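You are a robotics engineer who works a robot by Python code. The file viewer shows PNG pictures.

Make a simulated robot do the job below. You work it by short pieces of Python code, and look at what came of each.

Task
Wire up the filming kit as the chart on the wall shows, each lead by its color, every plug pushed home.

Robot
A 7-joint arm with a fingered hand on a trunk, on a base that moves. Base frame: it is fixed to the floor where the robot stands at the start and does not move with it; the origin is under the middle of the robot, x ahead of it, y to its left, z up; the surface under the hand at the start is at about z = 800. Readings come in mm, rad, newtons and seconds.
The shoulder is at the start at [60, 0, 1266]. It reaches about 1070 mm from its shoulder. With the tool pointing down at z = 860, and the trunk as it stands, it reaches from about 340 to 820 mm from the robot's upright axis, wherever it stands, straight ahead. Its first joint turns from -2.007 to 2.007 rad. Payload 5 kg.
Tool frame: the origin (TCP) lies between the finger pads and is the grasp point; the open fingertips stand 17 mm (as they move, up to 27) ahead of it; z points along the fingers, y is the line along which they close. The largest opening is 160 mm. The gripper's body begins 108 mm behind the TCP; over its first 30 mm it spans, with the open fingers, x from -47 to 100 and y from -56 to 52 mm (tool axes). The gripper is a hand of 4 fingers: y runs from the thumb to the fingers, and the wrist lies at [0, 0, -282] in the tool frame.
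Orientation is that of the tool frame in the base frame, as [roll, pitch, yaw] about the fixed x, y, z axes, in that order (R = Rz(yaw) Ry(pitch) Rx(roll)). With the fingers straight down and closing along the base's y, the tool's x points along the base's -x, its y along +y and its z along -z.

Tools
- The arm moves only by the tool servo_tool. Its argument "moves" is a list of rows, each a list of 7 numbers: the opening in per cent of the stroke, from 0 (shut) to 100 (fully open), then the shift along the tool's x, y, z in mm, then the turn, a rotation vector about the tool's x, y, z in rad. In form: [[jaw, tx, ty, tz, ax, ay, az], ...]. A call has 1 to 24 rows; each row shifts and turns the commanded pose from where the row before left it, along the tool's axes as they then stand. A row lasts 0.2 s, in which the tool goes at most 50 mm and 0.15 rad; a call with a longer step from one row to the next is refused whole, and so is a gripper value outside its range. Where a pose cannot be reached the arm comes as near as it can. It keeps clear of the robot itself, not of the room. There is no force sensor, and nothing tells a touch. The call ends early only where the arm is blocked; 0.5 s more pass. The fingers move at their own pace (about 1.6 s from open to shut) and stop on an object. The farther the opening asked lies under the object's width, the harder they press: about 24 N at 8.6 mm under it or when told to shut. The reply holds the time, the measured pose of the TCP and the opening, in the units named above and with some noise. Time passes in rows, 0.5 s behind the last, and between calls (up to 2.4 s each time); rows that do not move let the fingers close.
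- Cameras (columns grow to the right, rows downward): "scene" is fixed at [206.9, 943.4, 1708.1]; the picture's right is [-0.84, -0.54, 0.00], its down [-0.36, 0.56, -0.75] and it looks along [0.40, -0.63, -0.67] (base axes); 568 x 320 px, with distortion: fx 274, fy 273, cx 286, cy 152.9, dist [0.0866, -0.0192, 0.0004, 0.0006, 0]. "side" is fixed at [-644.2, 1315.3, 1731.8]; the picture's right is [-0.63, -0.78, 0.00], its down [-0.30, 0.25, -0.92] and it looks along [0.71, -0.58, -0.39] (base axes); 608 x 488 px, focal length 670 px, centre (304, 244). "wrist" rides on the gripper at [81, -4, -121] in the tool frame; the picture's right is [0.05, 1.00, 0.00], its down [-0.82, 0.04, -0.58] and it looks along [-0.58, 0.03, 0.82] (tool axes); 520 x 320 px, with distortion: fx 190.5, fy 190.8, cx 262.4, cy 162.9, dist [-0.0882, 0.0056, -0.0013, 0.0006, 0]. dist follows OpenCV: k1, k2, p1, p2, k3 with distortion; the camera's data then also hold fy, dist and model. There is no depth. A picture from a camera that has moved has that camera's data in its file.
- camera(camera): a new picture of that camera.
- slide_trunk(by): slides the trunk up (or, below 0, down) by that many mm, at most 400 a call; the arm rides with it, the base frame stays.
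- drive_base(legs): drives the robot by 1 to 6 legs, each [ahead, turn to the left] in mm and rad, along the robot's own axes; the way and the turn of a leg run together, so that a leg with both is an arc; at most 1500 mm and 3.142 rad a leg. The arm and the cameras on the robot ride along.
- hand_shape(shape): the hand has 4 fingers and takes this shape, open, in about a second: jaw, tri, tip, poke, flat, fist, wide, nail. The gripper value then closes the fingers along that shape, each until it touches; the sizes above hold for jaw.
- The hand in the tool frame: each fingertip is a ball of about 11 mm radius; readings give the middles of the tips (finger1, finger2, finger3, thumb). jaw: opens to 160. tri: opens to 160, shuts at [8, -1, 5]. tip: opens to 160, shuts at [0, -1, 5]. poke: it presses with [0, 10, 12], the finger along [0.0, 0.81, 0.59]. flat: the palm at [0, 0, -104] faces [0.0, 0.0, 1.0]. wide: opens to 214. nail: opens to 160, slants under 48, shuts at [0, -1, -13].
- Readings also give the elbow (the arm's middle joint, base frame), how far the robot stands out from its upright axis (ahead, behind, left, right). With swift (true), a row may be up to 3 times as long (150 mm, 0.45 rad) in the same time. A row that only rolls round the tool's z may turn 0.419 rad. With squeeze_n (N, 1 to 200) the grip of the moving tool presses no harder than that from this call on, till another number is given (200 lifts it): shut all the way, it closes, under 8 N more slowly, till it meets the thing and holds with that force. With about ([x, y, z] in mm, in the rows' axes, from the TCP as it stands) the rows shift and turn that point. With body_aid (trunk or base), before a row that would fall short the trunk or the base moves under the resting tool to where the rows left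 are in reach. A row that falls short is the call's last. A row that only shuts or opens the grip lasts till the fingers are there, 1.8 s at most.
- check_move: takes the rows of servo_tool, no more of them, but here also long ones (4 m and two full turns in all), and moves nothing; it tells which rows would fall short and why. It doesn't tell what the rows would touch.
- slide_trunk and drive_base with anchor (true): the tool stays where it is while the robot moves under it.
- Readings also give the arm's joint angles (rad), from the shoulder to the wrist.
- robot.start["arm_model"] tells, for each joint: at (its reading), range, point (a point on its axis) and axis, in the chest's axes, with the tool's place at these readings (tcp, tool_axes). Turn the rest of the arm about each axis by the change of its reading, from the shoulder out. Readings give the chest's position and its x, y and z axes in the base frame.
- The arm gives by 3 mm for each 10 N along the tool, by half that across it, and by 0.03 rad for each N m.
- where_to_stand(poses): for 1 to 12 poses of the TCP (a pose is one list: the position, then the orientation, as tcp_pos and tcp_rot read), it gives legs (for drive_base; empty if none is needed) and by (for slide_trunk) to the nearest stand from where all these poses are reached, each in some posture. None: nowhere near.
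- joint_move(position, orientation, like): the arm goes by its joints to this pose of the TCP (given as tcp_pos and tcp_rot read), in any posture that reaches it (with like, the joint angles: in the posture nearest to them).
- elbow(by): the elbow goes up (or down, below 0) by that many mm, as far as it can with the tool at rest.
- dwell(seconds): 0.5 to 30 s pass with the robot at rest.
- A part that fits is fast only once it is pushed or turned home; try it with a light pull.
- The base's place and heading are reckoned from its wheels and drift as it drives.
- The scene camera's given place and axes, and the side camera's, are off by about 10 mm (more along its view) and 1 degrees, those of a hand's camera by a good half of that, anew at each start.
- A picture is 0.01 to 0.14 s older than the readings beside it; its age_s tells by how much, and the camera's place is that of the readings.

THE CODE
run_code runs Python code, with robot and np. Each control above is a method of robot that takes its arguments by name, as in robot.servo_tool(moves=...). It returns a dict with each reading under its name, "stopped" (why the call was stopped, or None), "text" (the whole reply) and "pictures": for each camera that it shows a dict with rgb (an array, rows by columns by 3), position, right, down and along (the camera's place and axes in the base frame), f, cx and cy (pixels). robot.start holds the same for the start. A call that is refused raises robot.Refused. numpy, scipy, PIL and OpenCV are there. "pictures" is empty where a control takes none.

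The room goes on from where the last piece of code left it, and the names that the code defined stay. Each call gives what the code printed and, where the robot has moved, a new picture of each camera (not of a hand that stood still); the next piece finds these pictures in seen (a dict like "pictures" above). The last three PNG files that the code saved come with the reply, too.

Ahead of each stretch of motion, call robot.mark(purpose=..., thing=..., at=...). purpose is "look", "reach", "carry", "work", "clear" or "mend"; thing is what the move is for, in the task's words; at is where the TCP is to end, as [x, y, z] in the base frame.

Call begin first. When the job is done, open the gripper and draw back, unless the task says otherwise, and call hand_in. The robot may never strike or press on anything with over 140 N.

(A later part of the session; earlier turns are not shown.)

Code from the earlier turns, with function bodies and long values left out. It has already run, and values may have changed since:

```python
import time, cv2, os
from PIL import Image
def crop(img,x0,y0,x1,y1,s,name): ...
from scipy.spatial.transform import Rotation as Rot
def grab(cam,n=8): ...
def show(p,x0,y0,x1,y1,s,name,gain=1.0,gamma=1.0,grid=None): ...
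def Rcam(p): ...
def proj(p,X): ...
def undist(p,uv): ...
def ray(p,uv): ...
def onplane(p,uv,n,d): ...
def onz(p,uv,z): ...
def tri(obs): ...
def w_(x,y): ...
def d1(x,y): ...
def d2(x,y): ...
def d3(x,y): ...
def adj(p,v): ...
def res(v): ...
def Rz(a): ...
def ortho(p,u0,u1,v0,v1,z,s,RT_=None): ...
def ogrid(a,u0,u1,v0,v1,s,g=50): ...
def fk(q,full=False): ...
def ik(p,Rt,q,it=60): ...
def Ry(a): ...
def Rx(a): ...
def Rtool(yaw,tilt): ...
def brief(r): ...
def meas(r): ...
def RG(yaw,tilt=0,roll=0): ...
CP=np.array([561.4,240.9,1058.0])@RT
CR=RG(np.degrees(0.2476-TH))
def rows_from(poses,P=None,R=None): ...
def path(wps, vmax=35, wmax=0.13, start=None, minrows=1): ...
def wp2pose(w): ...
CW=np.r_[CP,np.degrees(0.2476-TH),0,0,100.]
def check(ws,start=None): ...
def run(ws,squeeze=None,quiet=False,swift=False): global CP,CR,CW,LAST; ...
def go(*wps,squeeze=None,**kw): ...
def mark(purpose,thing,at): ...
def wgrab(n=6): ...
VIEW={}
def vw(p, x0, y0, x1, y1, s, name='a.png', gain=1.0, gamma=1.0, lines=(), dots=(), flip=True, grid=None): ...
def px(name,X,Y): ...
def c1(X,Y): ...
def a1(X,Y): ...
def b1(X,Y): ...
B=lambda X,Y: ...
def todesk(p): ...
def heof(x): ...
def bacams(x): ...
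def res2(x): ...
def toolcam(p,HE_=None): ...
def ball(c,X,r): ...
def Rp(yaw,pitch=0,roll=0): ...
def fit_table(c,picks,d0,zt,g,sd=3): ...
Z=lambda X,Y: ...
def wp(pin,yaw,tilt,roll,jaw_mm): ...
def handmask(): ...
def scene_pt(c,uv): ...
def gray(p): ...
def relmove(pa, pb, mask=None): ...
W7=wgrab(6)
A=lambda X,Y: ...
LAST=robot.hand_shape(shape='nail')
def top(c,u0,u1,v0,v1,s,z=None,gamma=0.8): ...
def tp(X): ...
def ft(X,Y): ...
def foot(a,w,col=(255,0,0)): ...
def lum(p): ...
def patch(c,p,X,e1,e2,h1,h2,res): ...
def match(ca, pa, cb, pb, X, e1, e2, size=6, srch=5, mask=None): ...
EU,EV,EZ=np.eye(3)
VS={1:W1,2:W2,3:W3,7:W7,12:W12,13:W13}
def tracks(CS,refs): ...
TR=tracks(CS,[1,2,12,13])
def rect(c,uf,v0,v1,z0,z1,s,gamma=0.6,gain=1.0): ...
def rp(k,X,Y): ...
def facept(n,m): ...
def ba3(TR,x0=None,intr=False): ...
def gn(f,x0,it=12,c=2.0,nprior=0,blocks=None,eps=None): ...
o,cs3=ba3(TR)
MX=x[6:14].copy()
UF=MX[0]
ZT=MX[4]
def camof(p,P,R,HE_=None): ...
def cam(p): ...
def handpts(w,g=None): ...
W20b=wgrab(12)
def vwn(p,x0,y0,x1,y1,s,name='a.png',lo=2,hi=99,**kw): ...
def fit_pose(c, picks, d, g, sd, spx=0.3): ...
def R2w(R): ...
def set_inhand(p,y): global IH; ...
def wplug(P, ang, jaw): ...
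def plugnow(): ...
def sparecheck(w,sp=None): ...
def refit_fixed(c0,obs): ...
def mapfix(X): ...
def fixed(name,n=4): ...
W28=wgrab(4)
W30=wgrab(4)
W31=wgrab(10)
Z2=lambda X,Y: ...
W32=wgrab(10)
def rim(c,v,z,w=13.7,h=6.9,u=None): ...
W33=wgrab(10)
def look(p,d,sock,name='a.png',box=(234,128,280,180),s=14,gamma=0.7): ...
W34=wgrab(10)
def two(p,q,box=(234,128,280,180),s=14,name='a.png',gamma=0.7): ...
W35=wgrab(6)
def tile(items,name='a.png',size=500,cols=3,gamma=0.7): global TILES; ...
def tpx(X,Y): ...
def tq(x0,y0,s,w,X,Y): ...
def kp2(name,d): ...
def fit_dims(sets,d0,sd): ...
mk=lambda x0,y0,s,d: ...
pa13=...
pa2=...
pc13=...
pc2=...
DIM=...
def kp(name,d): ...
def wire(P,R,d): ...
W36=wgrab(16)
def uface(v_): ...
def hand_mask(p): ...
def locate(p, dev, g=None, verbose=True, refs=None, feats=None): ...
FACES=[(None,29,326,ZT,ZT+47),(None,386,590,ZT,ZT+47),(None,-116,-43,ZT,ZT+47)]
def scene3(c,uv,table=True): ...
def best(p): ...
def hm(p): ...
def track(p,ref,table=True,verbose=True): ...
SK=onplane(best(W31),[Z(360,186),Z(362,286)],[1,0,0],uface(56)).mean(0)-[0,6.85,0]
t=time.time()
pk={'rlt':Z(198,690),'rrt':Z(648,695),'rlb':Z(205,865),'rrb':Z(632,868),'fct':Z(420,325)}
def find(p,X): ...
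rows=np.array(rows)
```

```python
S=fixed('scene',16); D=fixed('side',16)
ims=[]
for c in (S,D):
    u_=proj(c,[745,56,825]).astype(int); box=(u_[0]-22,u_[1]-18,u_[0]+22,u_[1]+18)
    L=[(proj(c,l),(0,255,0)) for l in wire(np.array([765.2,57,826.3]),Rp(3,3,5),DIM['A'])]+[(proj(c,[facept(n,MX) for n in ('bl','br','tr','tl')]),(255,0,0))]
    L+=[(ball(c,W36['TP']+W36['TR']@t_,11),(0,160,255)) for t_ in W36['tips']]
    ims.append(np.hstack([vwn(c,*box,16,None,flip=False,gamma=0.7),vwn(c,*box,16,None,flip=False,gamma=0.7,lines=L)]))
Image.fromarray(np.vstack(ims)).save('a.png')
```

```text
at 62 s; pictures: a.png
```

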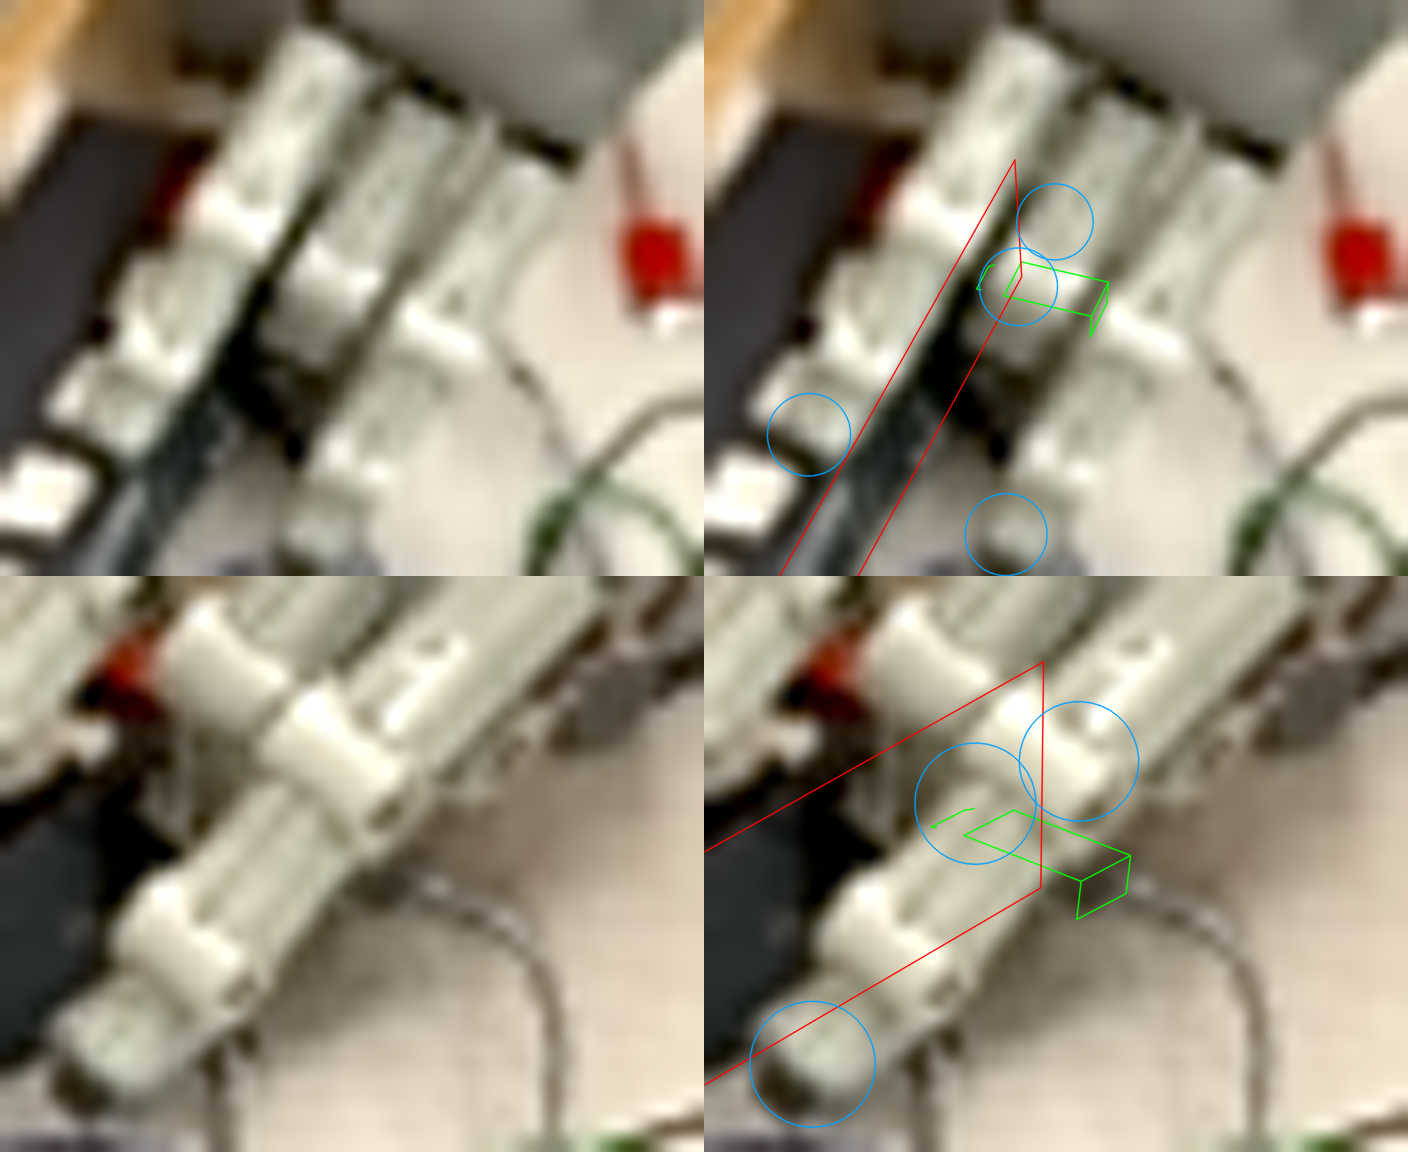

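```python
def fit_pose(c,picks,d,g,sd,spx=0.3):
    g=np.r_[np.array(g,float),0]; sd=np.r_[np.array(sd,float),0.7]
    def f(y):
        R=Rp(*y[3:6]); dd=np.array(d,float); dd[1]+=y[6]; dd[2]+=y[6]*0.5   # outlines look a little fat or thin
        return np.r_[(y-g)/sd,np.concatenate([(proj(c,y[:3]+R@kp(k,dd))-uv)/spx for k,uv in picks.items()])]
    o=gn(f,g,nprior=7,it=8,c=3); return o.x[:6],o.sd,(round(o.cost,1),round(o.x[6],1))
y36,s_,c_=fit_pose(best(W36),pk,DIM['A'],[SK[0]-9,56,826,2,4,5],[.2,3,3,2,10,5]); print(y36.round(1),s_.round(1),c_,'nose',(y36[:3]+Rp(*y36[3:])@[9,0,0]).round(1))
def set_inhand(p,y):
    global IH
    best(p); IH=(p['TR'].T@(y[:3]-p['TP']),p['TR'].T@Rp(*y[3:]))
set_inhand(W36,y36)
def wnose(N,ang,d,jaw=0): return wplug(np.array(N,float)-Rp(*ang)@[d[3]+d[6],0,0],ang,jaw)
w=wnose([SK[0]-1.5,SK[1],SK[2]-1.2],[0.5,0,0],DIM['A']); print(CW,w,sparecheck(w))
```

```text
[765.2  57.6 826.1   6.4   2.4   9.5] [0.2 0.3 0.3 0.6 0.8 0.9 0.2] (15.2, np.float64(1.3)) nose [774.1  58.6 826.5]
[765.144  58.222 826.398   4.552  24.453  11.142   0.   ] [762.274  57.3   825.954  -1.228  22.342   2.097   0.   ] [array([792.6, 156.5, 838.5]), array([738.5, 152. , 814.1])]
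at 62 s; pictures: none, as the robot has not moved
```

```python
ang=[4.0,1,3.0]
w0=CW.copy(); w0[0]-=4
w=wnose([SK[0]-2.0,SK[1],SK[2]-1.8],ang,DIM['A']); print(w,sparecheck(w))
r=run([w0,(w0+w)/2,w]); print(r['fingertips'])
W37=wgrab(10); c37=track(W37,W31)
def look(p,d,sock,name='a.png',box=(234,128,280,180),s=14,gamma=0.7):
    c=best(p); P,R=p['TP']+p['TR']@IH[0],p['TR']@IH[1]; print('model nose',(P+R@[d[3]+d[6],0,0]).round(1),'ang',Rot.from_matrix(R).as_euler('ZYX',degrees=True).round(1)*[1,-1,1])
    a=vwn(p,*box,s,name,gamma=gamma); b=vwn(p,*box,s,None,gamma=gamma,lines=[(proj(c,l),(0,255,0)) for l in wire(P,R,d)]+[(rim(c,*sock),(255,0,0))])
    Image.fromarray(np.hstack([a,b])).save(name)
look(W37,DIM['A'],SK[1:])
```

```text
[761.691  56.541 825.236   2.355  23.254   5.125   0.   ] [array([785.7, 156.6, 843.5]), array([732.2, 150.1, 818. ])]
t 63.2 cmd [761.7  56.5 825.2   2.4  23.3   5.1   0. ] err [-1.7 -2.6  7.3] [ 2.48 -1.08  0.56] w 6.7 q [ 0.71  1.08  0.41  1.74 -0.33  0.08 -1.85] tips [-0.2, 13.9, -11.0] [-0.1, -16.2, -13.3]
[[29.7, 93.7, 4.3], [-0.2, 13.9, -11.0], [-30.4, 103.1, -0.1], [-0.1, -16.2, -13.3]]
track [-0.59 -1.7   7.07] [ 2.19 -0.88  0.34] sd [0.14 0.19 0.12] n 14 12 res 0.11
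model nose [771.7  54.5 830.4] ang [4.3 2.  5.1]
at 64 s; pictures: scene, wrist, side, a.png
```

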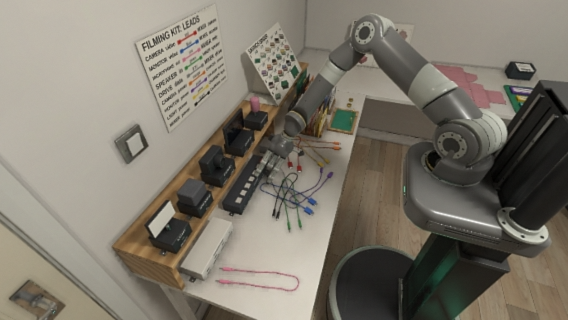

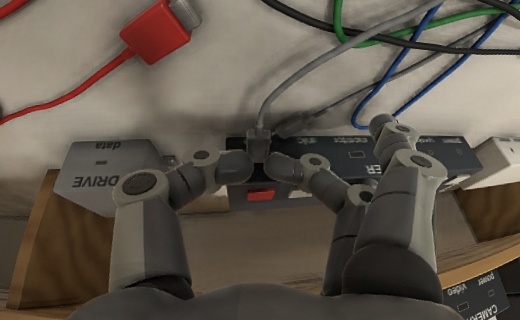

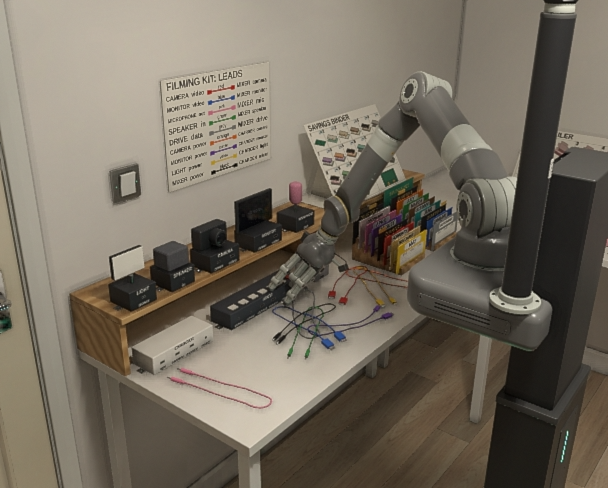

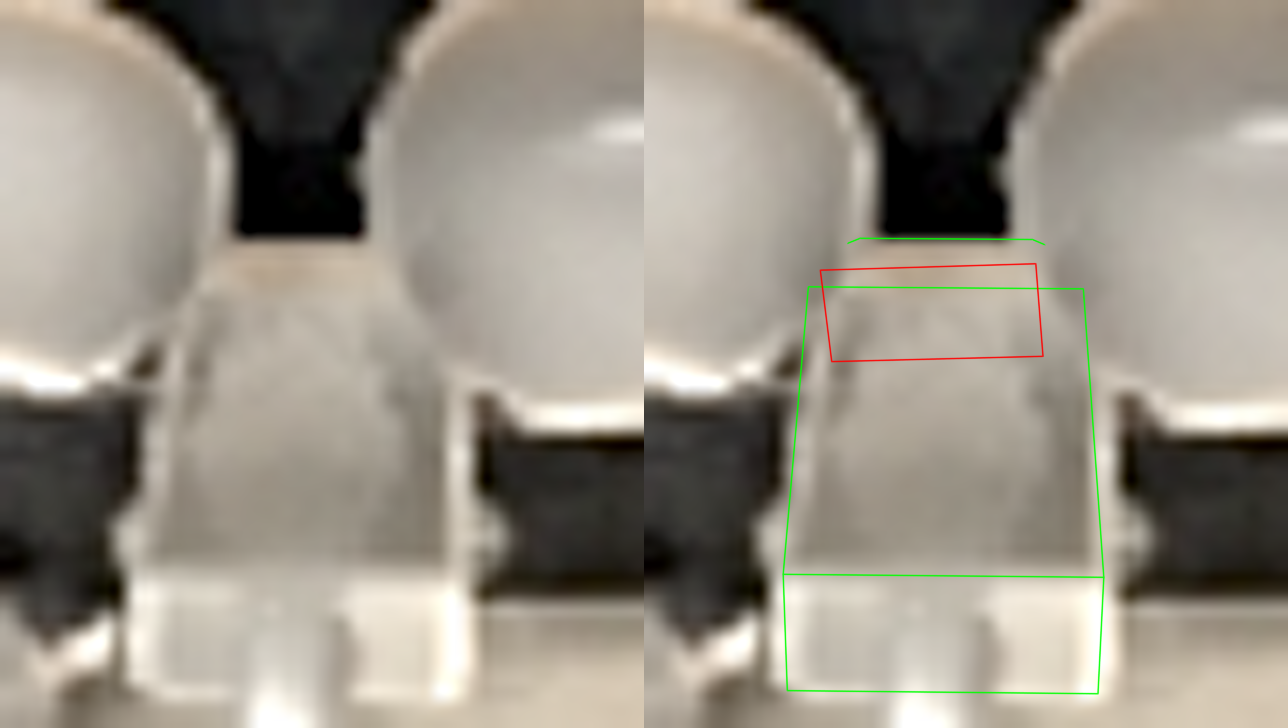

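```python
mark('mend','gray lead, big plug',[745,57,830])
w=CW.copy(); w[2]+=5; w[5]=11; w[3]=4; w2=w.copy(); w2[0]-=14
r=run([w,w2],squeeze=4); print(r['fingertips'])
c30=track(W30,W31)
VIEW['z']=(222,122,10,740,640,True)
y30,s_,c_=fit_pose(c30,{'rlt':Z2(995,325),'rrt':Z2(1225,318),'rrb':Z2(1220,408),'fct':Z2(1130,158)},DIM['A'],[762,58,ZT+3.85,3,0,0],[10,10,.2,5,1,2]); print('desk',y30.round(1),c_,'pads',(Rp(*y30[3:]).T@(W30['TP']+W30['TR']@np.array([0,-2.5,-14])-y30[:3])).round(1))
W38=wgrab(10); c38=track(W38,W31)
look(W38,DIM['A'],SK[1:],box=(234,120,280,190),s=13)
```

```text
t 64.6 cmd [747.7  56.5 830.2   4.   23.3  11.    0. ] err [-0.7 -1.4  1.1] [ 0.06 -0.12 -0.17] w 7.1 q [ 0.81  1.11  0.49  1.74 -0.37  0.15 -1.92] tips [0.0, 13.8, -12.5] [0.0, -17.2, -14.2]
[[29.7, 95.5, 3.7], [0.0, 13.8, -12.5], [-30.2, 96.7, 2.3], [0.0, -17.2, -14.2]]
track [-1.04  0.97  0.01] [-0.08 -0.08  0.15] sd [0.14 0.14 0.1 ] n 16 10 res 0.1
desk [760.3  60.4 806.3   4.2  -0.2  -0.6] (5.1, np.float64(0.4)) pads [-17.6  -1.9  10.1]
track [-0.14 -1.9   0.65] [ 0.02  0.02 -0.29] sd [0.09 0.13 0.09] n 16 38 res 0.11
model nose [758.1  54.7 828.7] ang [5.2 1.1 8.9]
at 65 s; pictures: scene, wrist, side, a.png
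```

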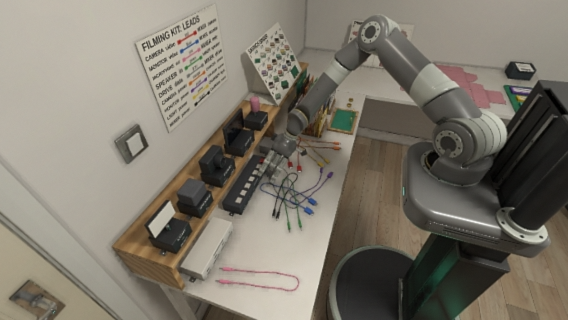

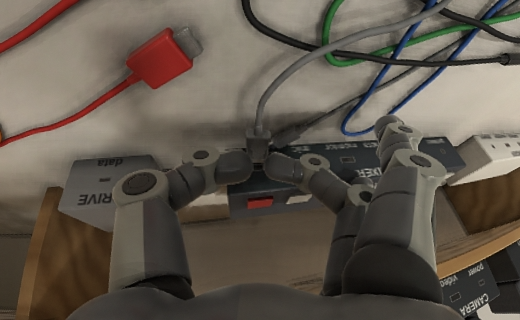

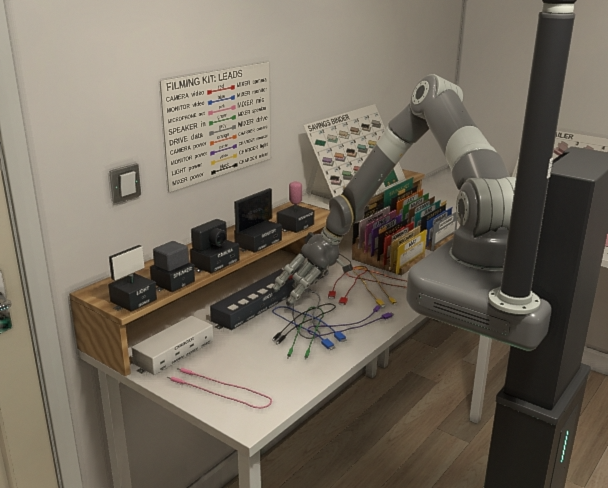

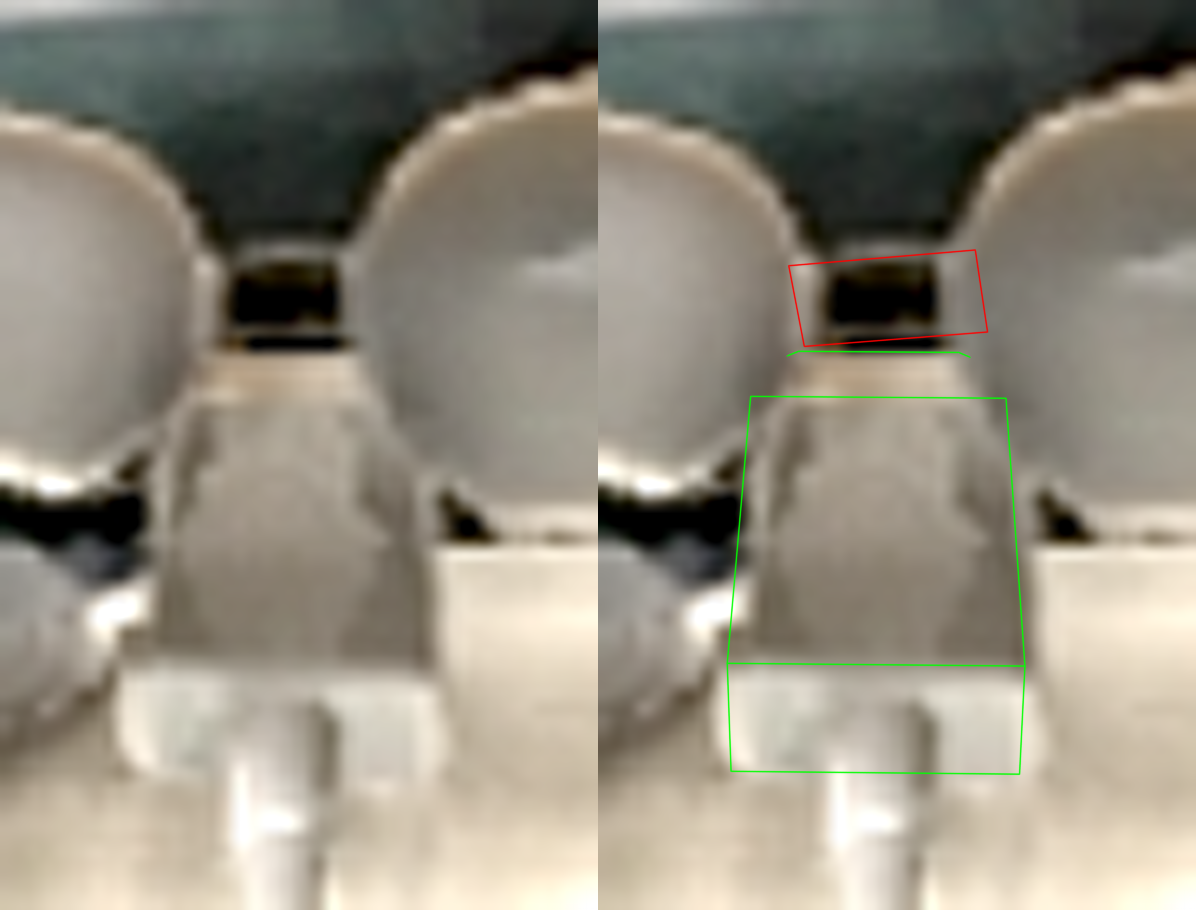

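```python
D=fixed('side',16); S=fixed('scene',16)
pts_w=[A(285,720),A(283,830)]+[np.array(q,float) for q in [(259.5,112),(262,101),(269,90),(281,80)]]
u_=proj(D,[715,60,825]).astype(int); box=(u_[0]-20,u_[1]-16,u_[0]+20,u_[1]+20)
L=[]
P,R=W38['TP']+W38['TR']@IH[0],W38['TR']@IH[1]
for k,col in [(0,(0,255,0)),(-6,(255,255,0)),(-12,(255,0,0))]:
    dv=(P-c38['position'])/np.linalg.norm(P-c38['position']); Pk=P+k*dv
    L+=[(proj(D,[Pk+R@kp(n,DIM['A']) for n in ('rlt','rrt','rrb','rlb','rlt')]),col),(proj(D,[Pk+R@[-26,0,0],Pk+R@[-36,0,0]]),col)]
L+=[(proj(D,[facept(n,MX) for n in ('bl','br','tr','tl')]),(255,0,255))]+[(ball(D,W38['TP']+W38['TR']@t_,11),(0,160,255)) for t_ in W38['tips']]
a=vwn(D,*box,18,None,flip=False,gamma=0.9); b=vwn(D,*box,18,None,flip=False,gamma=0.9,lines=L); Image.fromarray(np.hstack([a,b])).save('b.png')
vwn(W38,215,70,320,160,9,'c.png',gamma=0.8);
```

```text
at 65 s; pictures: b.png, c.png
```

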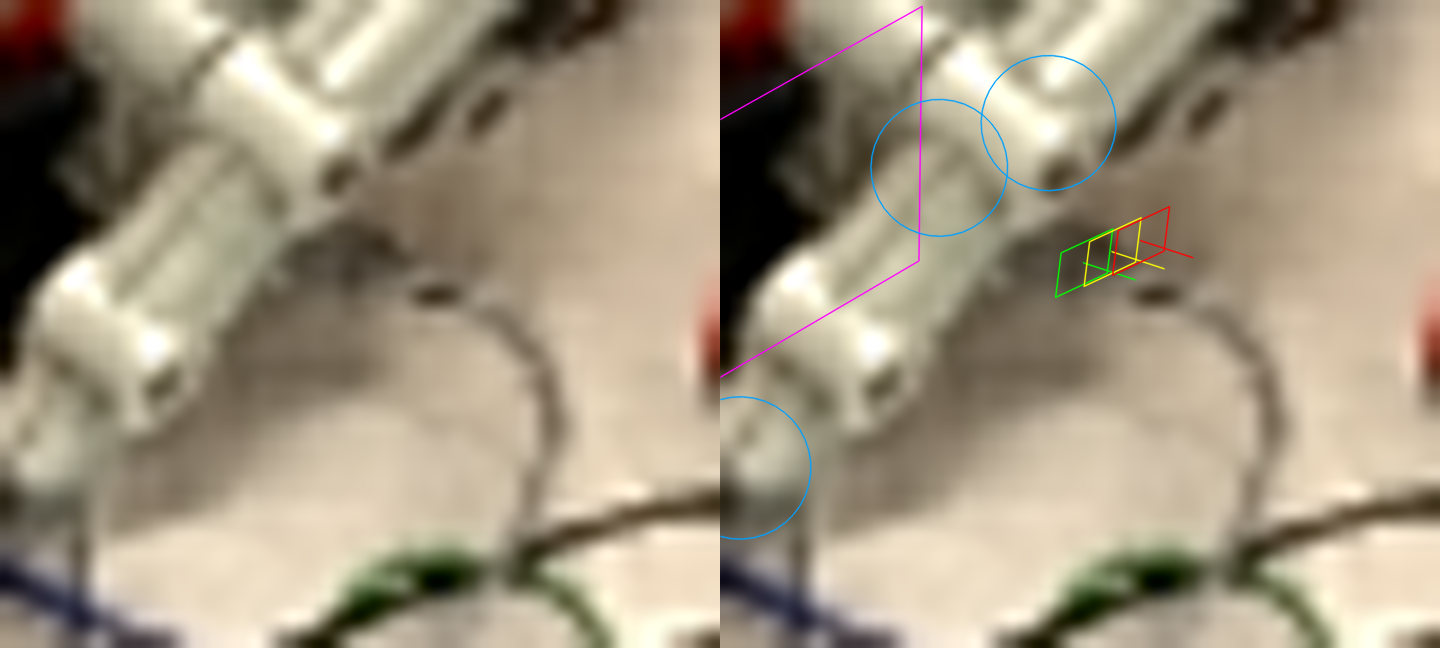

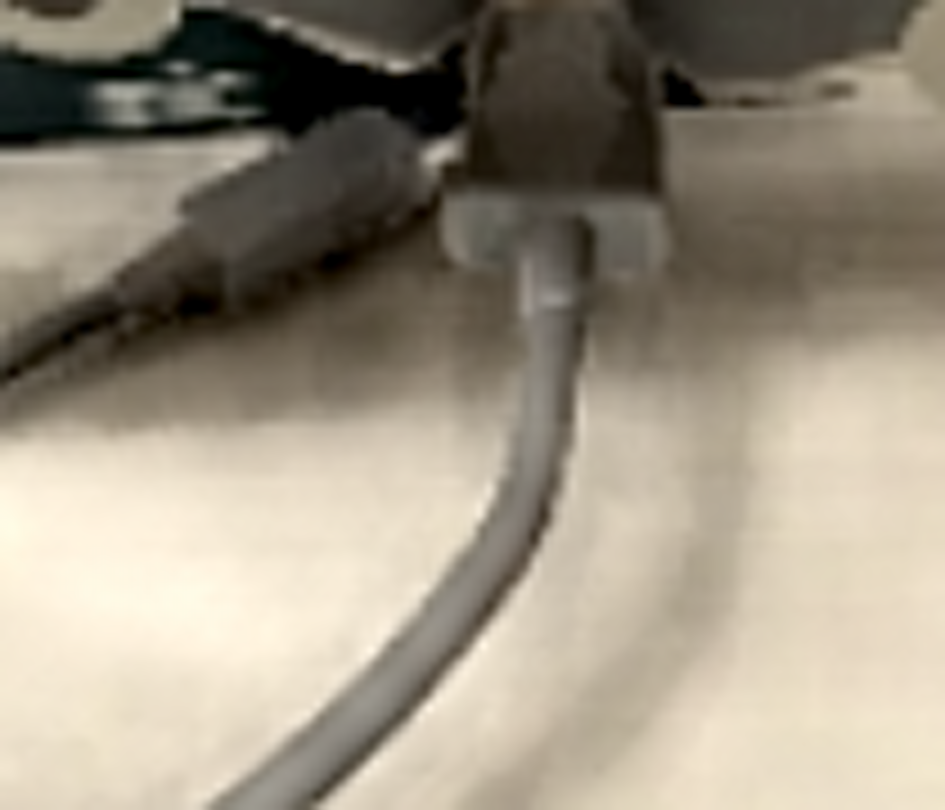

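```python
PIN=np.array([0,-1.7,-13.3]); print(CP+CR@PIN)
mark('clear','gray lead, big plug',[715,60,850])
r=go(wp([736,54,834],4,22,10,0),wp([734,52,821],4,20,9,0),vmax=6,squeeze=2); print(r['fingertips'])
w=CW.copy(); w[6]=24/1.6
r=run([w],squeeze=200)
r=go(wp([728,54,845],4,20,9,22),wp([690,120,890],20,15,9,22),vmax=30)
W39=wgrab(5); D=fixed('side',5)
a=top(best(W39),560,790,-20,380,3.5); Image.fromarray(a).save('a.png')
a=top(D,420,800,-120,480,2.0); Image.fromarray(a).save('b.png')
```

```text
[742.732  52.184 841.907]
t 66.5 cmd [738.3  55.9 808.9   4.   20.    9.    0. ] err [-0.4 -0.7 -0.4] [ 0.19  0.09 -0.24] w 7.1 q [ 0.74  1.12  0.42  1.72 -0.38  0.17 -1.89] tips [0.0, 14.2, -10.4] [0.0, -17.2, -14.2]
[[30.6, 114.7, -7.9], [0.0, 14.2, -10.4], [-29.8, 115.2, -6.6], [0.0, -17.2, -14.2]]
t 67.9 cmd [738.3  55.9 808.9   4.   20.    9.   15. ] err [-0.2 -0.6 -0.2] [ 0.19  0.09 -0.24] w 22.4 q [ 0.74  1.12  0.42  1.72 -0.38  0.17 -1.89] tips [0.5, 21.5, -11.5] [0.1, -25.2, -14.0]
t 69.4 cmd [692.  124.6 877.6  20.   15.    9.   13.8] err [-1.  -0.2  1.3] [-0.3  -0.13 -0.18] w 22.4 q [ 0.73  0.94  0.52  1.89 -0.49  0.37 -2.02] tips [0.5, 21.5, -11.5] [-0.2, -23.7, -14.4]
at 69 s; pictures: scene, wrist, side, a.png, b.png
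```

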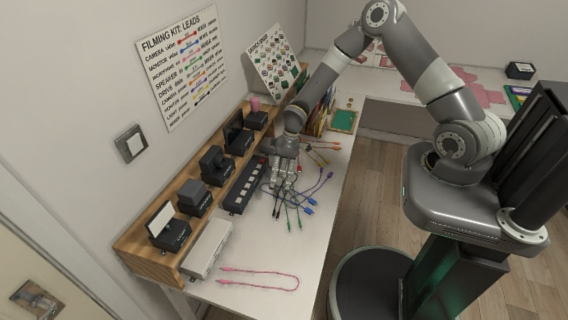

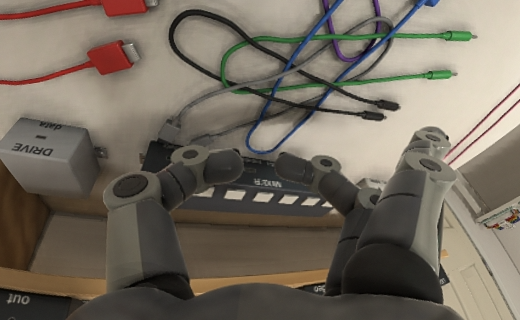

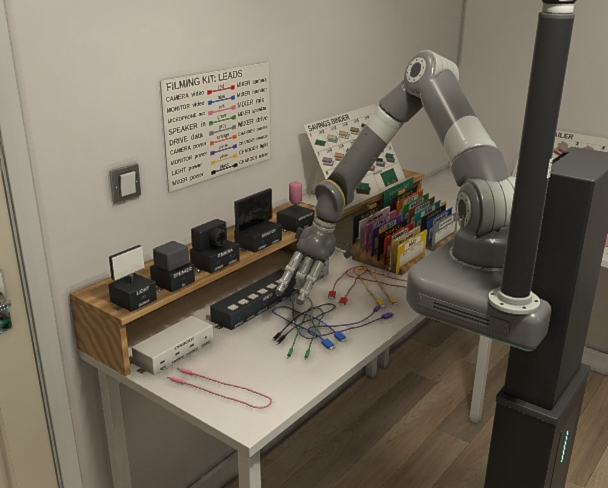

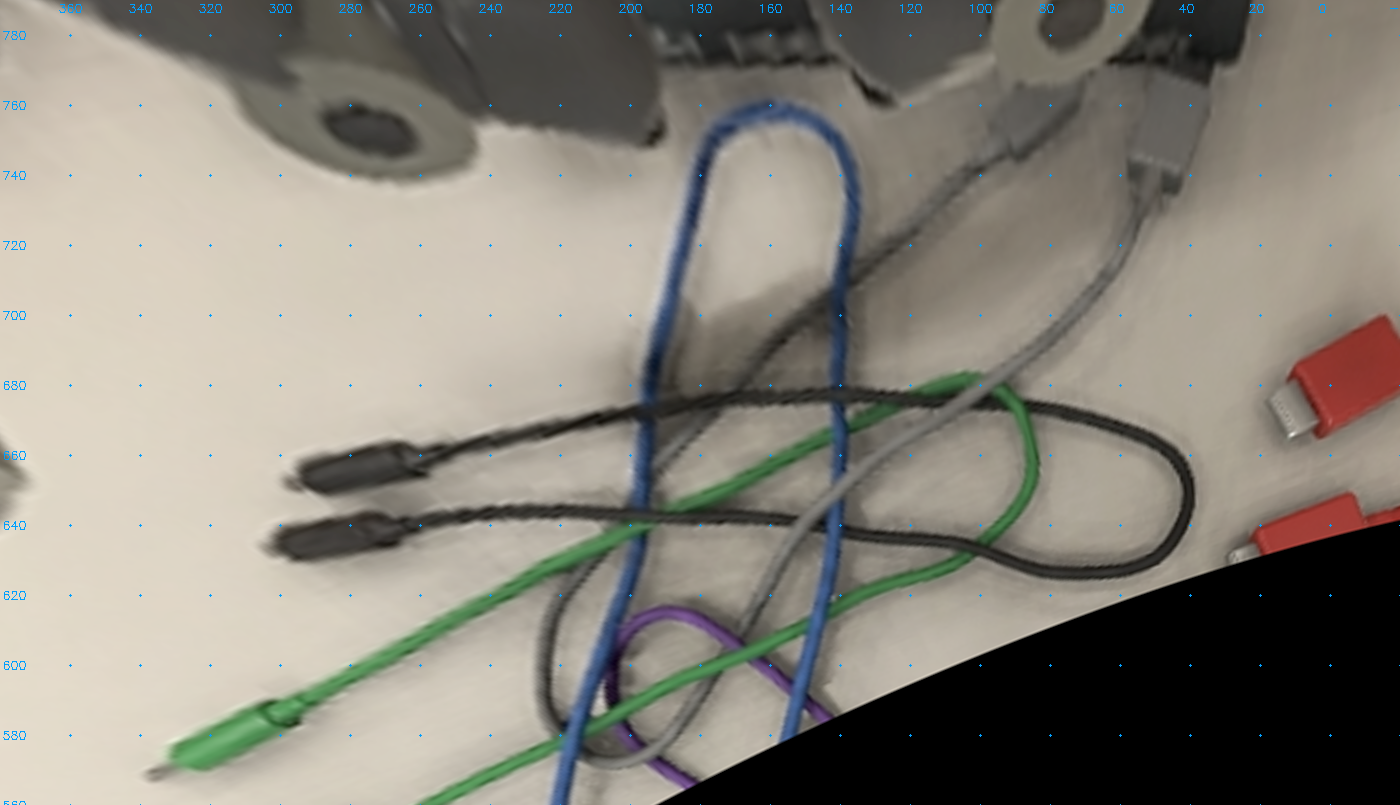

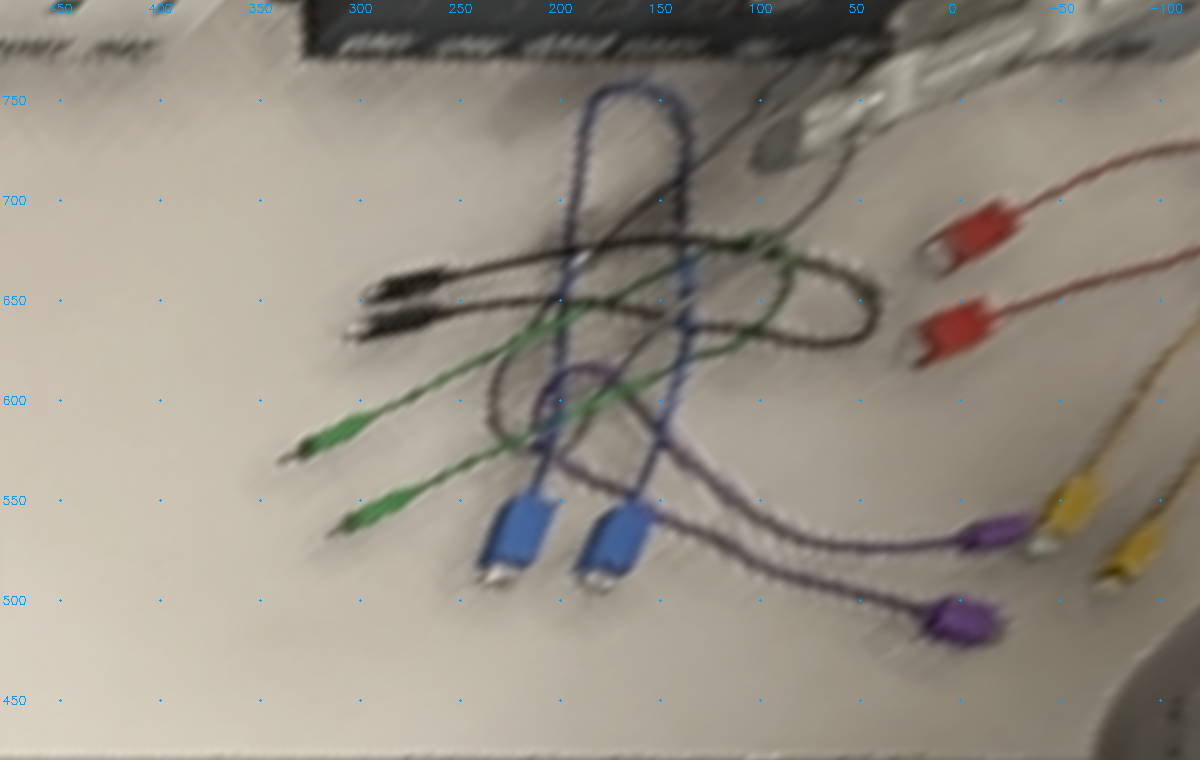

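```python
PIN=np.array([0,20,-11.6])   # finger ball at 18 mm opening
w1=wp([655,229,850],100,15,9,18); w2=wp([655,229,817],100,15,9,18)
ws=path([w1]); print(len(ws),check(ws+[w2]))
print(handpts(w2))
ws2=path([np.r_[w1[:3],w1[3]-360,w1[4:]]]); print(len(ws2),check(ws2))
```

```text
12 would fall short: row 13 (row 13: joint 7 at its end (1 is at the shoulder); short by 23.0 mm and 0.017 rad; another posture of the arm reaches the last pose; with body_aid the robot looks for a place from which the rows are in reach)
fingertips at the last pose, as now bent (base frame): [[503.0, 305.0, 827.0], [583.0, 371.0, 817.0], [481.0, 358.0, 843.0], [626.0, 389.0, 813.0]]
{'fing': array([654.9, 229. , 817.1]), 'thumb': array([696.6, 235.8, 812.5]), 'sp_front': array([550.9, 239.6, 842.7]), 'sp_rear': array([558.5, 182.1, 827.3]), 'cam': array([705.9, 114.6, 880.3])}
39 every row is in reach
fingertips at the last pose, as now bent (base frame): [[503.0, 305.0, 860.0], [583.0, 372.0, 850.0], [481.0, 359.0, 876.0], [626.0, 389.0, 845.0]]
at 69 s; pictures: scene, wrist, side
```

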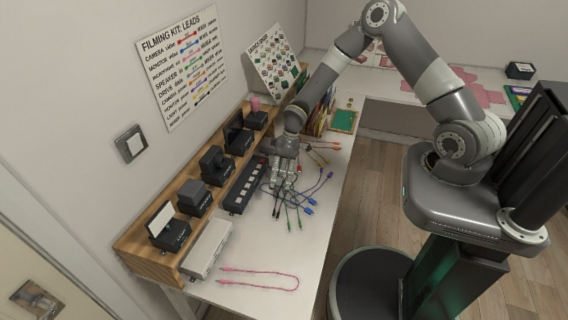

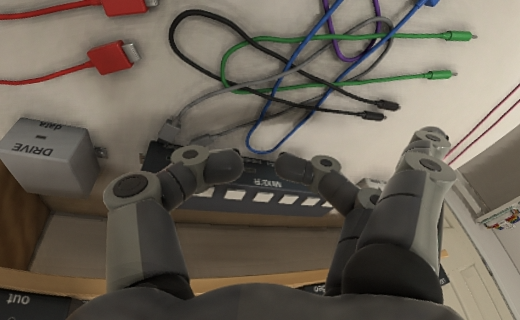

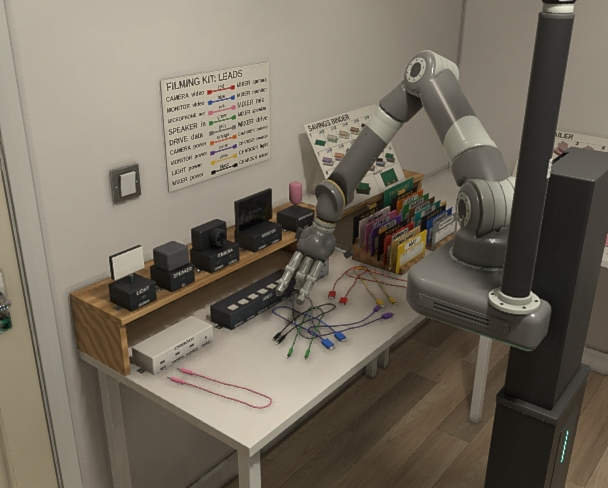

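```python
import inspect
print(CW, PIN)
S=fixed('scene'); D=fixed('side')
Image.fromarray(cv2.resize(np.clip(D['img'],0,255).astype(np.uint8),None,fx=2,fy=2,interpolation=cv2.INTER_CUBIC)).save('a.png')
Image.fromarray(top(S,400,830,-300,650,1.6)).save('b.png')
W=wgrab(); vw(W,0,0,520,320,2.5,'c.png',gamma=0.8)
print(LAST['text'])
```

```text
[691.973 124.644 877.577  20.     15.      9.     13.75 ] [  0.   20.  -11.6]
clock: 69.4
tcp_pos: [644.4, 278.7, 878.9]
tcp_rot: [2.985, 0.259, -2.606]
gripper_width: 22.4
shape: nail
fingertips: [[29.6, 121.5, -12.9], [0.5, 21.5, -11.5], [-29.8, 124.6, -14.1], [-0.2, -23.7, -14.4]]
joint angles: [0.733, 0.935, 0.518, 1.887, -0.494, 0.367, -2.019]
elbow: [401.2, 95.4, 1469.4]
joints allow a turn about the tool's z of: [6.283, -1.396]
trunk travel left (down, up): [-875.0, 115.0]
robot x, y, heading: [39.9, 218.1, 0.248]
stands out: [634.0, 302.0, 345.0, 345.0]
chest position: [39.6, 220.4, 1265.4]
chest axes: [[0.9692, 0.2461, -0.0001], [-0.2461, 0.9692, -0.0001], [0.0001, 0.0001, 1.0]]
at 69 s; pictures: a.png, b.png, c.png
```

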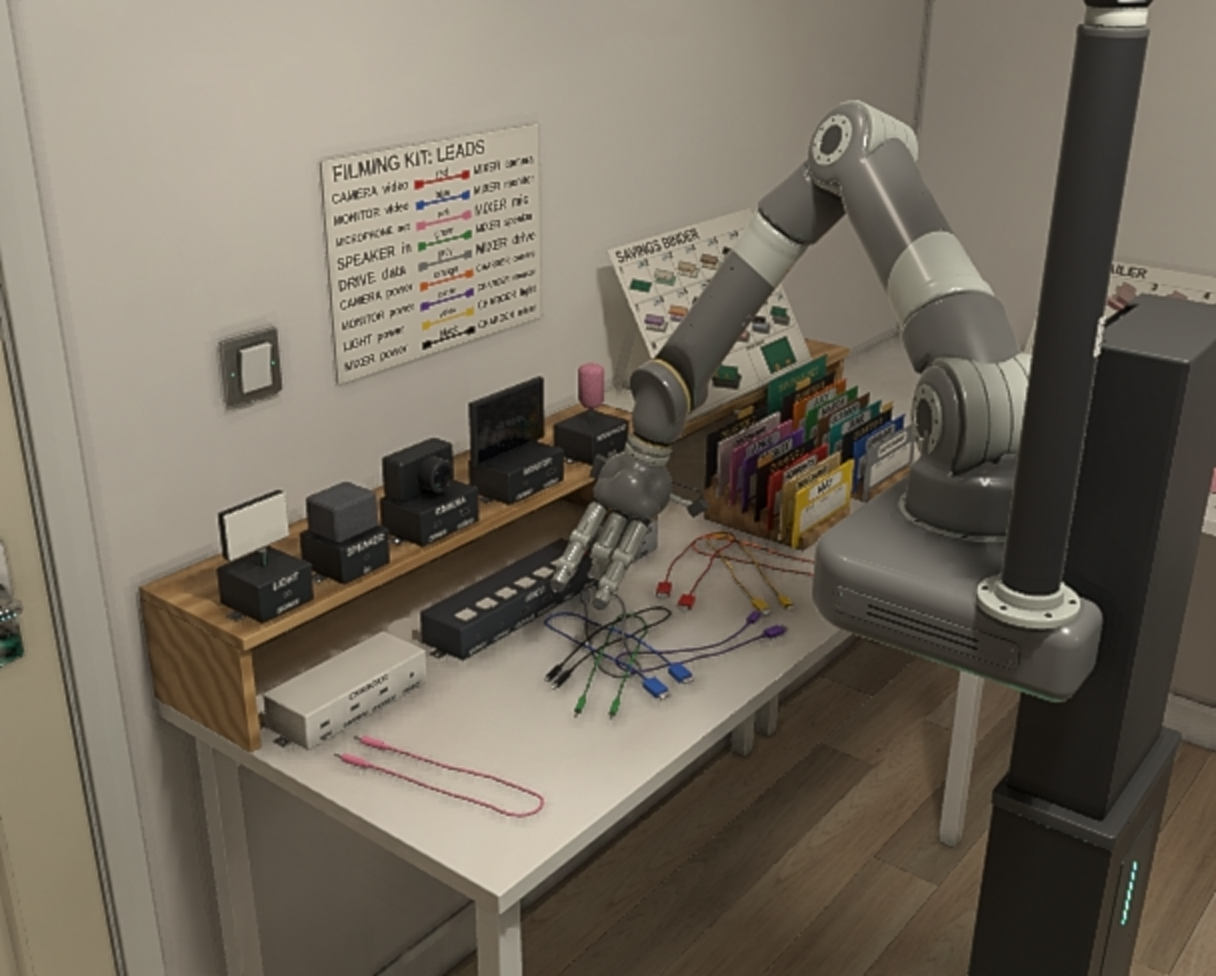

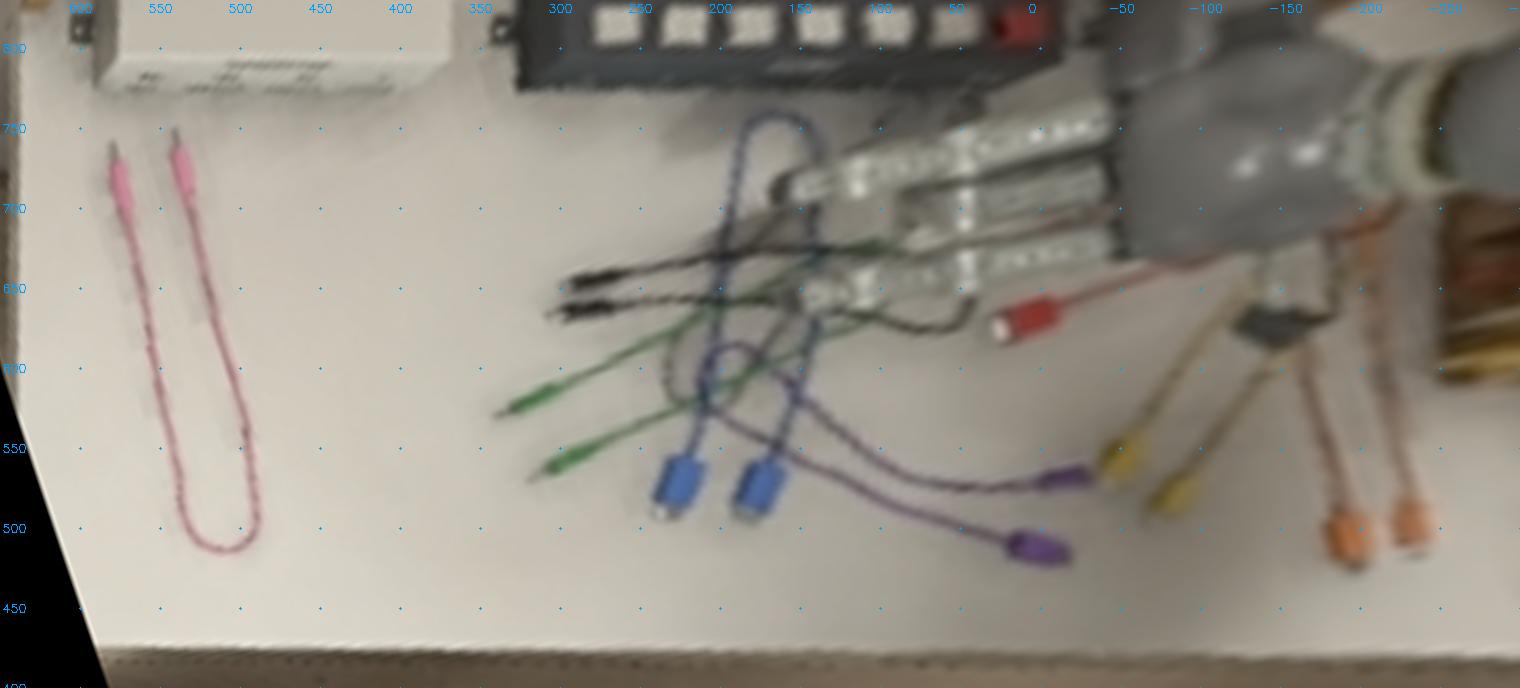

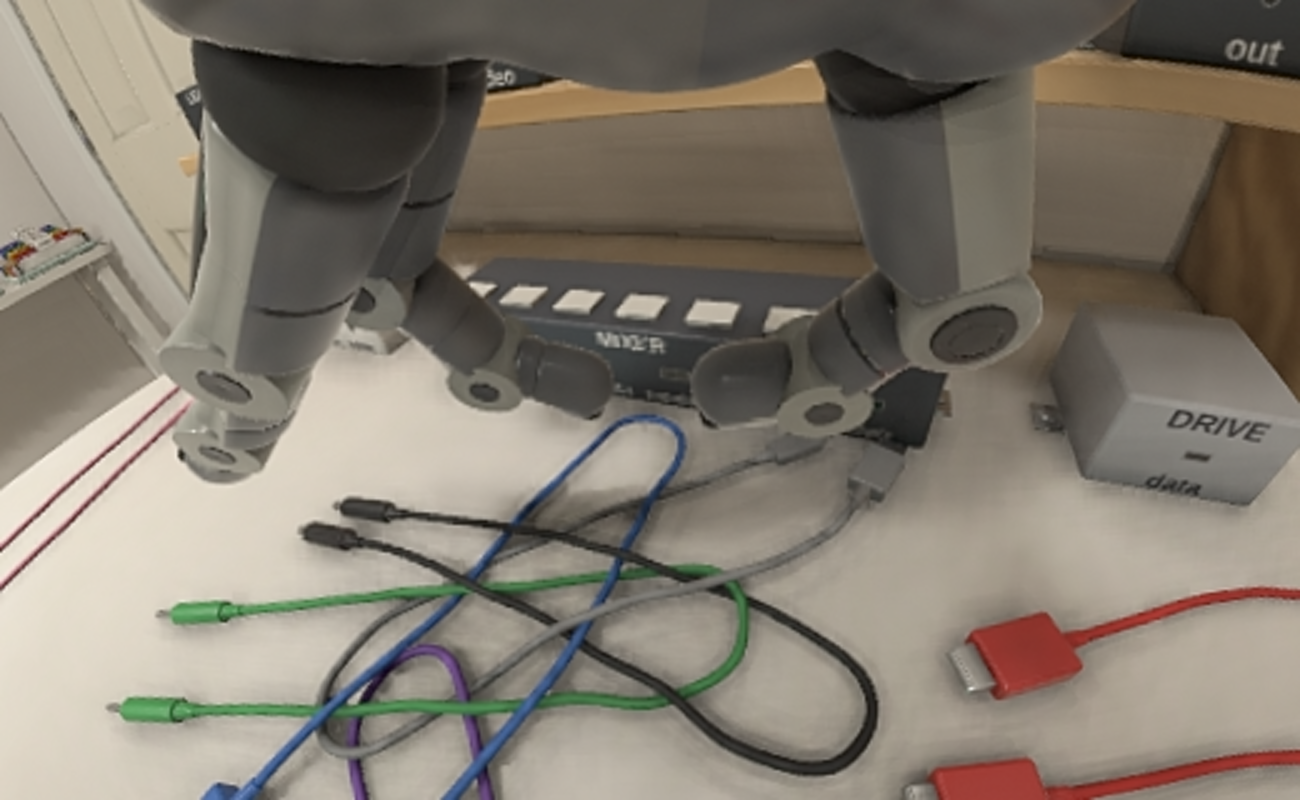

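```python
PIN=np.array([0,20,-11.6])
for yaw,tilt in [(100,15),(100,25),(100,30),(90,20),(90,25),(85,25),(80,25)]:
    ws=path([wp([660,215,850],yaw-10,tilt,9,18),wp([655,229,817],yaw,tilt,9,18),wp([668,270,817],yaw,tilt,9,18)])
    print(yaw,tilt,len(ws),check(ws)[:400]); print()
```

```text
100 15 14 would fall short: row 12 (row 12: joint 7 at its end (1 is at the shoulder); short by 9.0 mm and 0.035 rad; another posture of the arm reaches the last pose; with body_aid the robot looks for a place from which the rows are in reach)
fingertips at the last pose, as now bent (base frame): [[507.0, 348.0, 827.0], [587.0, 414.0, 817.0], [485.0, 401.0, 843.0], [629.0, 432.0, 812.0]]

100 25 14 would fall short: row 11, 12 (row 11: joint 7 at its end (1 is at the shoulder); short by 6.0 mm and 0.052 rad; another posture of the arm reaches the last pose; with body_aid the robot looks for a place from which the rows are in reach)
fingertips at the last pose, as now bent (base frame): [[505.0, 349.0, 822.0], [587.0, 414.0, 817.0], [486.0, 399.0, 848.0], [629.0, 431.0, 812.0]]

100 30 14 would fall short: row 11, 12 (row 11: joint 7 at its end (1 is at the shoulder); short by 14.0 mm and 0.122 rad; another posture of the arm reaches the last pose; with body_aid the robot looks for a place from which the rows are in reach)
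fingertips at the last pose, as now bent (base frame): [[505.0, 350.0, 819.0], [587.0, 415.0, 817.0], [487.0, 398.0, 850.0], [629.0, 431.0, 812.0]]

90 20 12 every row is in reach
fingertips at the last pose, as now bent (base frame): [[495.0, 364.0, 824.0], [586.0, 415.0, 817.0], [484.0, 419.0, 846.0], [631.0, 424.0, 812.0]]

90 25 12 every row is in reach
fingertips at the last pose, as now bent (base frame): [[495.0, 365.0, 822.0], [586.0, 415.0, 817.0], [485.0, 418.0, 848.0], [631.0, 424.0, 812.0]]

85 25 12 every row is in reach
fingertips at the last pose, as now bent (base frame): [[491.0, 373.0, 822.0], [587.0, 415.0, 817.0], [486.0, 427.0, 848.0], [632.0, 420.0, 812.0]]

80 25 11 every row is in reach
fingertips at the last pose, as now bent (base frame): [[488.0, 381.0, 822.0], [587.0, 415.0, 817.0], [487.0, 435.0, 848.0], [632.0, 416.0, 813.0]]
at 69 s; pictures: scene, wrist, side
```

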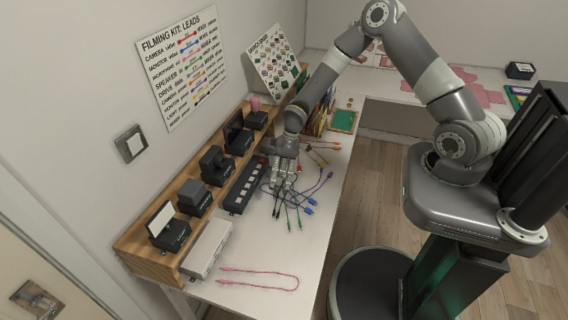

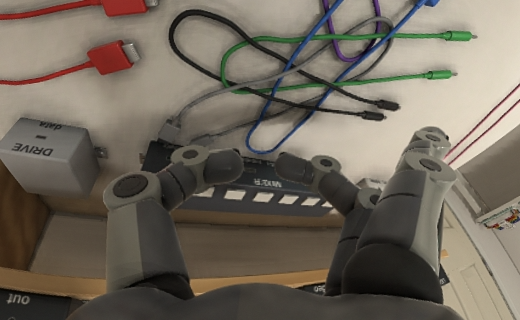

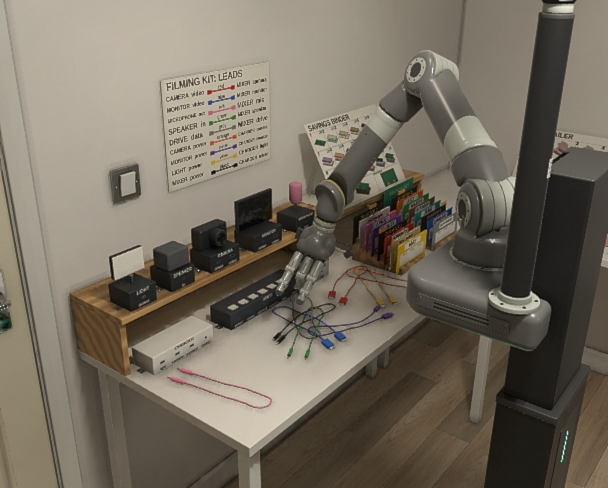

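```python
mark('reach','black lead plug',[675,228,830])
r=go(wp([656,226,842],90,20,9,18))
W40=wgrab(); c=best(W40)
f=CP+CR@PIN; print(f)
circ=lambda P,r_: np.array([[P[0]+r_*np.cos(a),P[1]+r_*np.sin(a),P[2]] for a in np.linspace(0,6.29,24)])
vw(W40,170,60,360,200,7,'a.png',gamma=0.8,lines=[(proj(c,circ([f[0],f[1],ZT+3],10)),(255,0,0))])
Image.fromarray(top(c,600,730,170,330,6)).save('b.png')
```

```text
t 72.0 cmd [674.  230.  828.1  90.   20.    9.   11.2] err [-0.2 -0.1 -1.2] [-0.03  0.09  0.36] w 18.6 q [ 0.78  1.36  0.9   1.6  -1.11  1.01 -3.02] tips [0.3, 19.7, -11.1] [-0.1, -22.0, -13.9]
[656. 226. 842.]
at 72 s; pictures: scene, wrist, side, a.png, b.png
```

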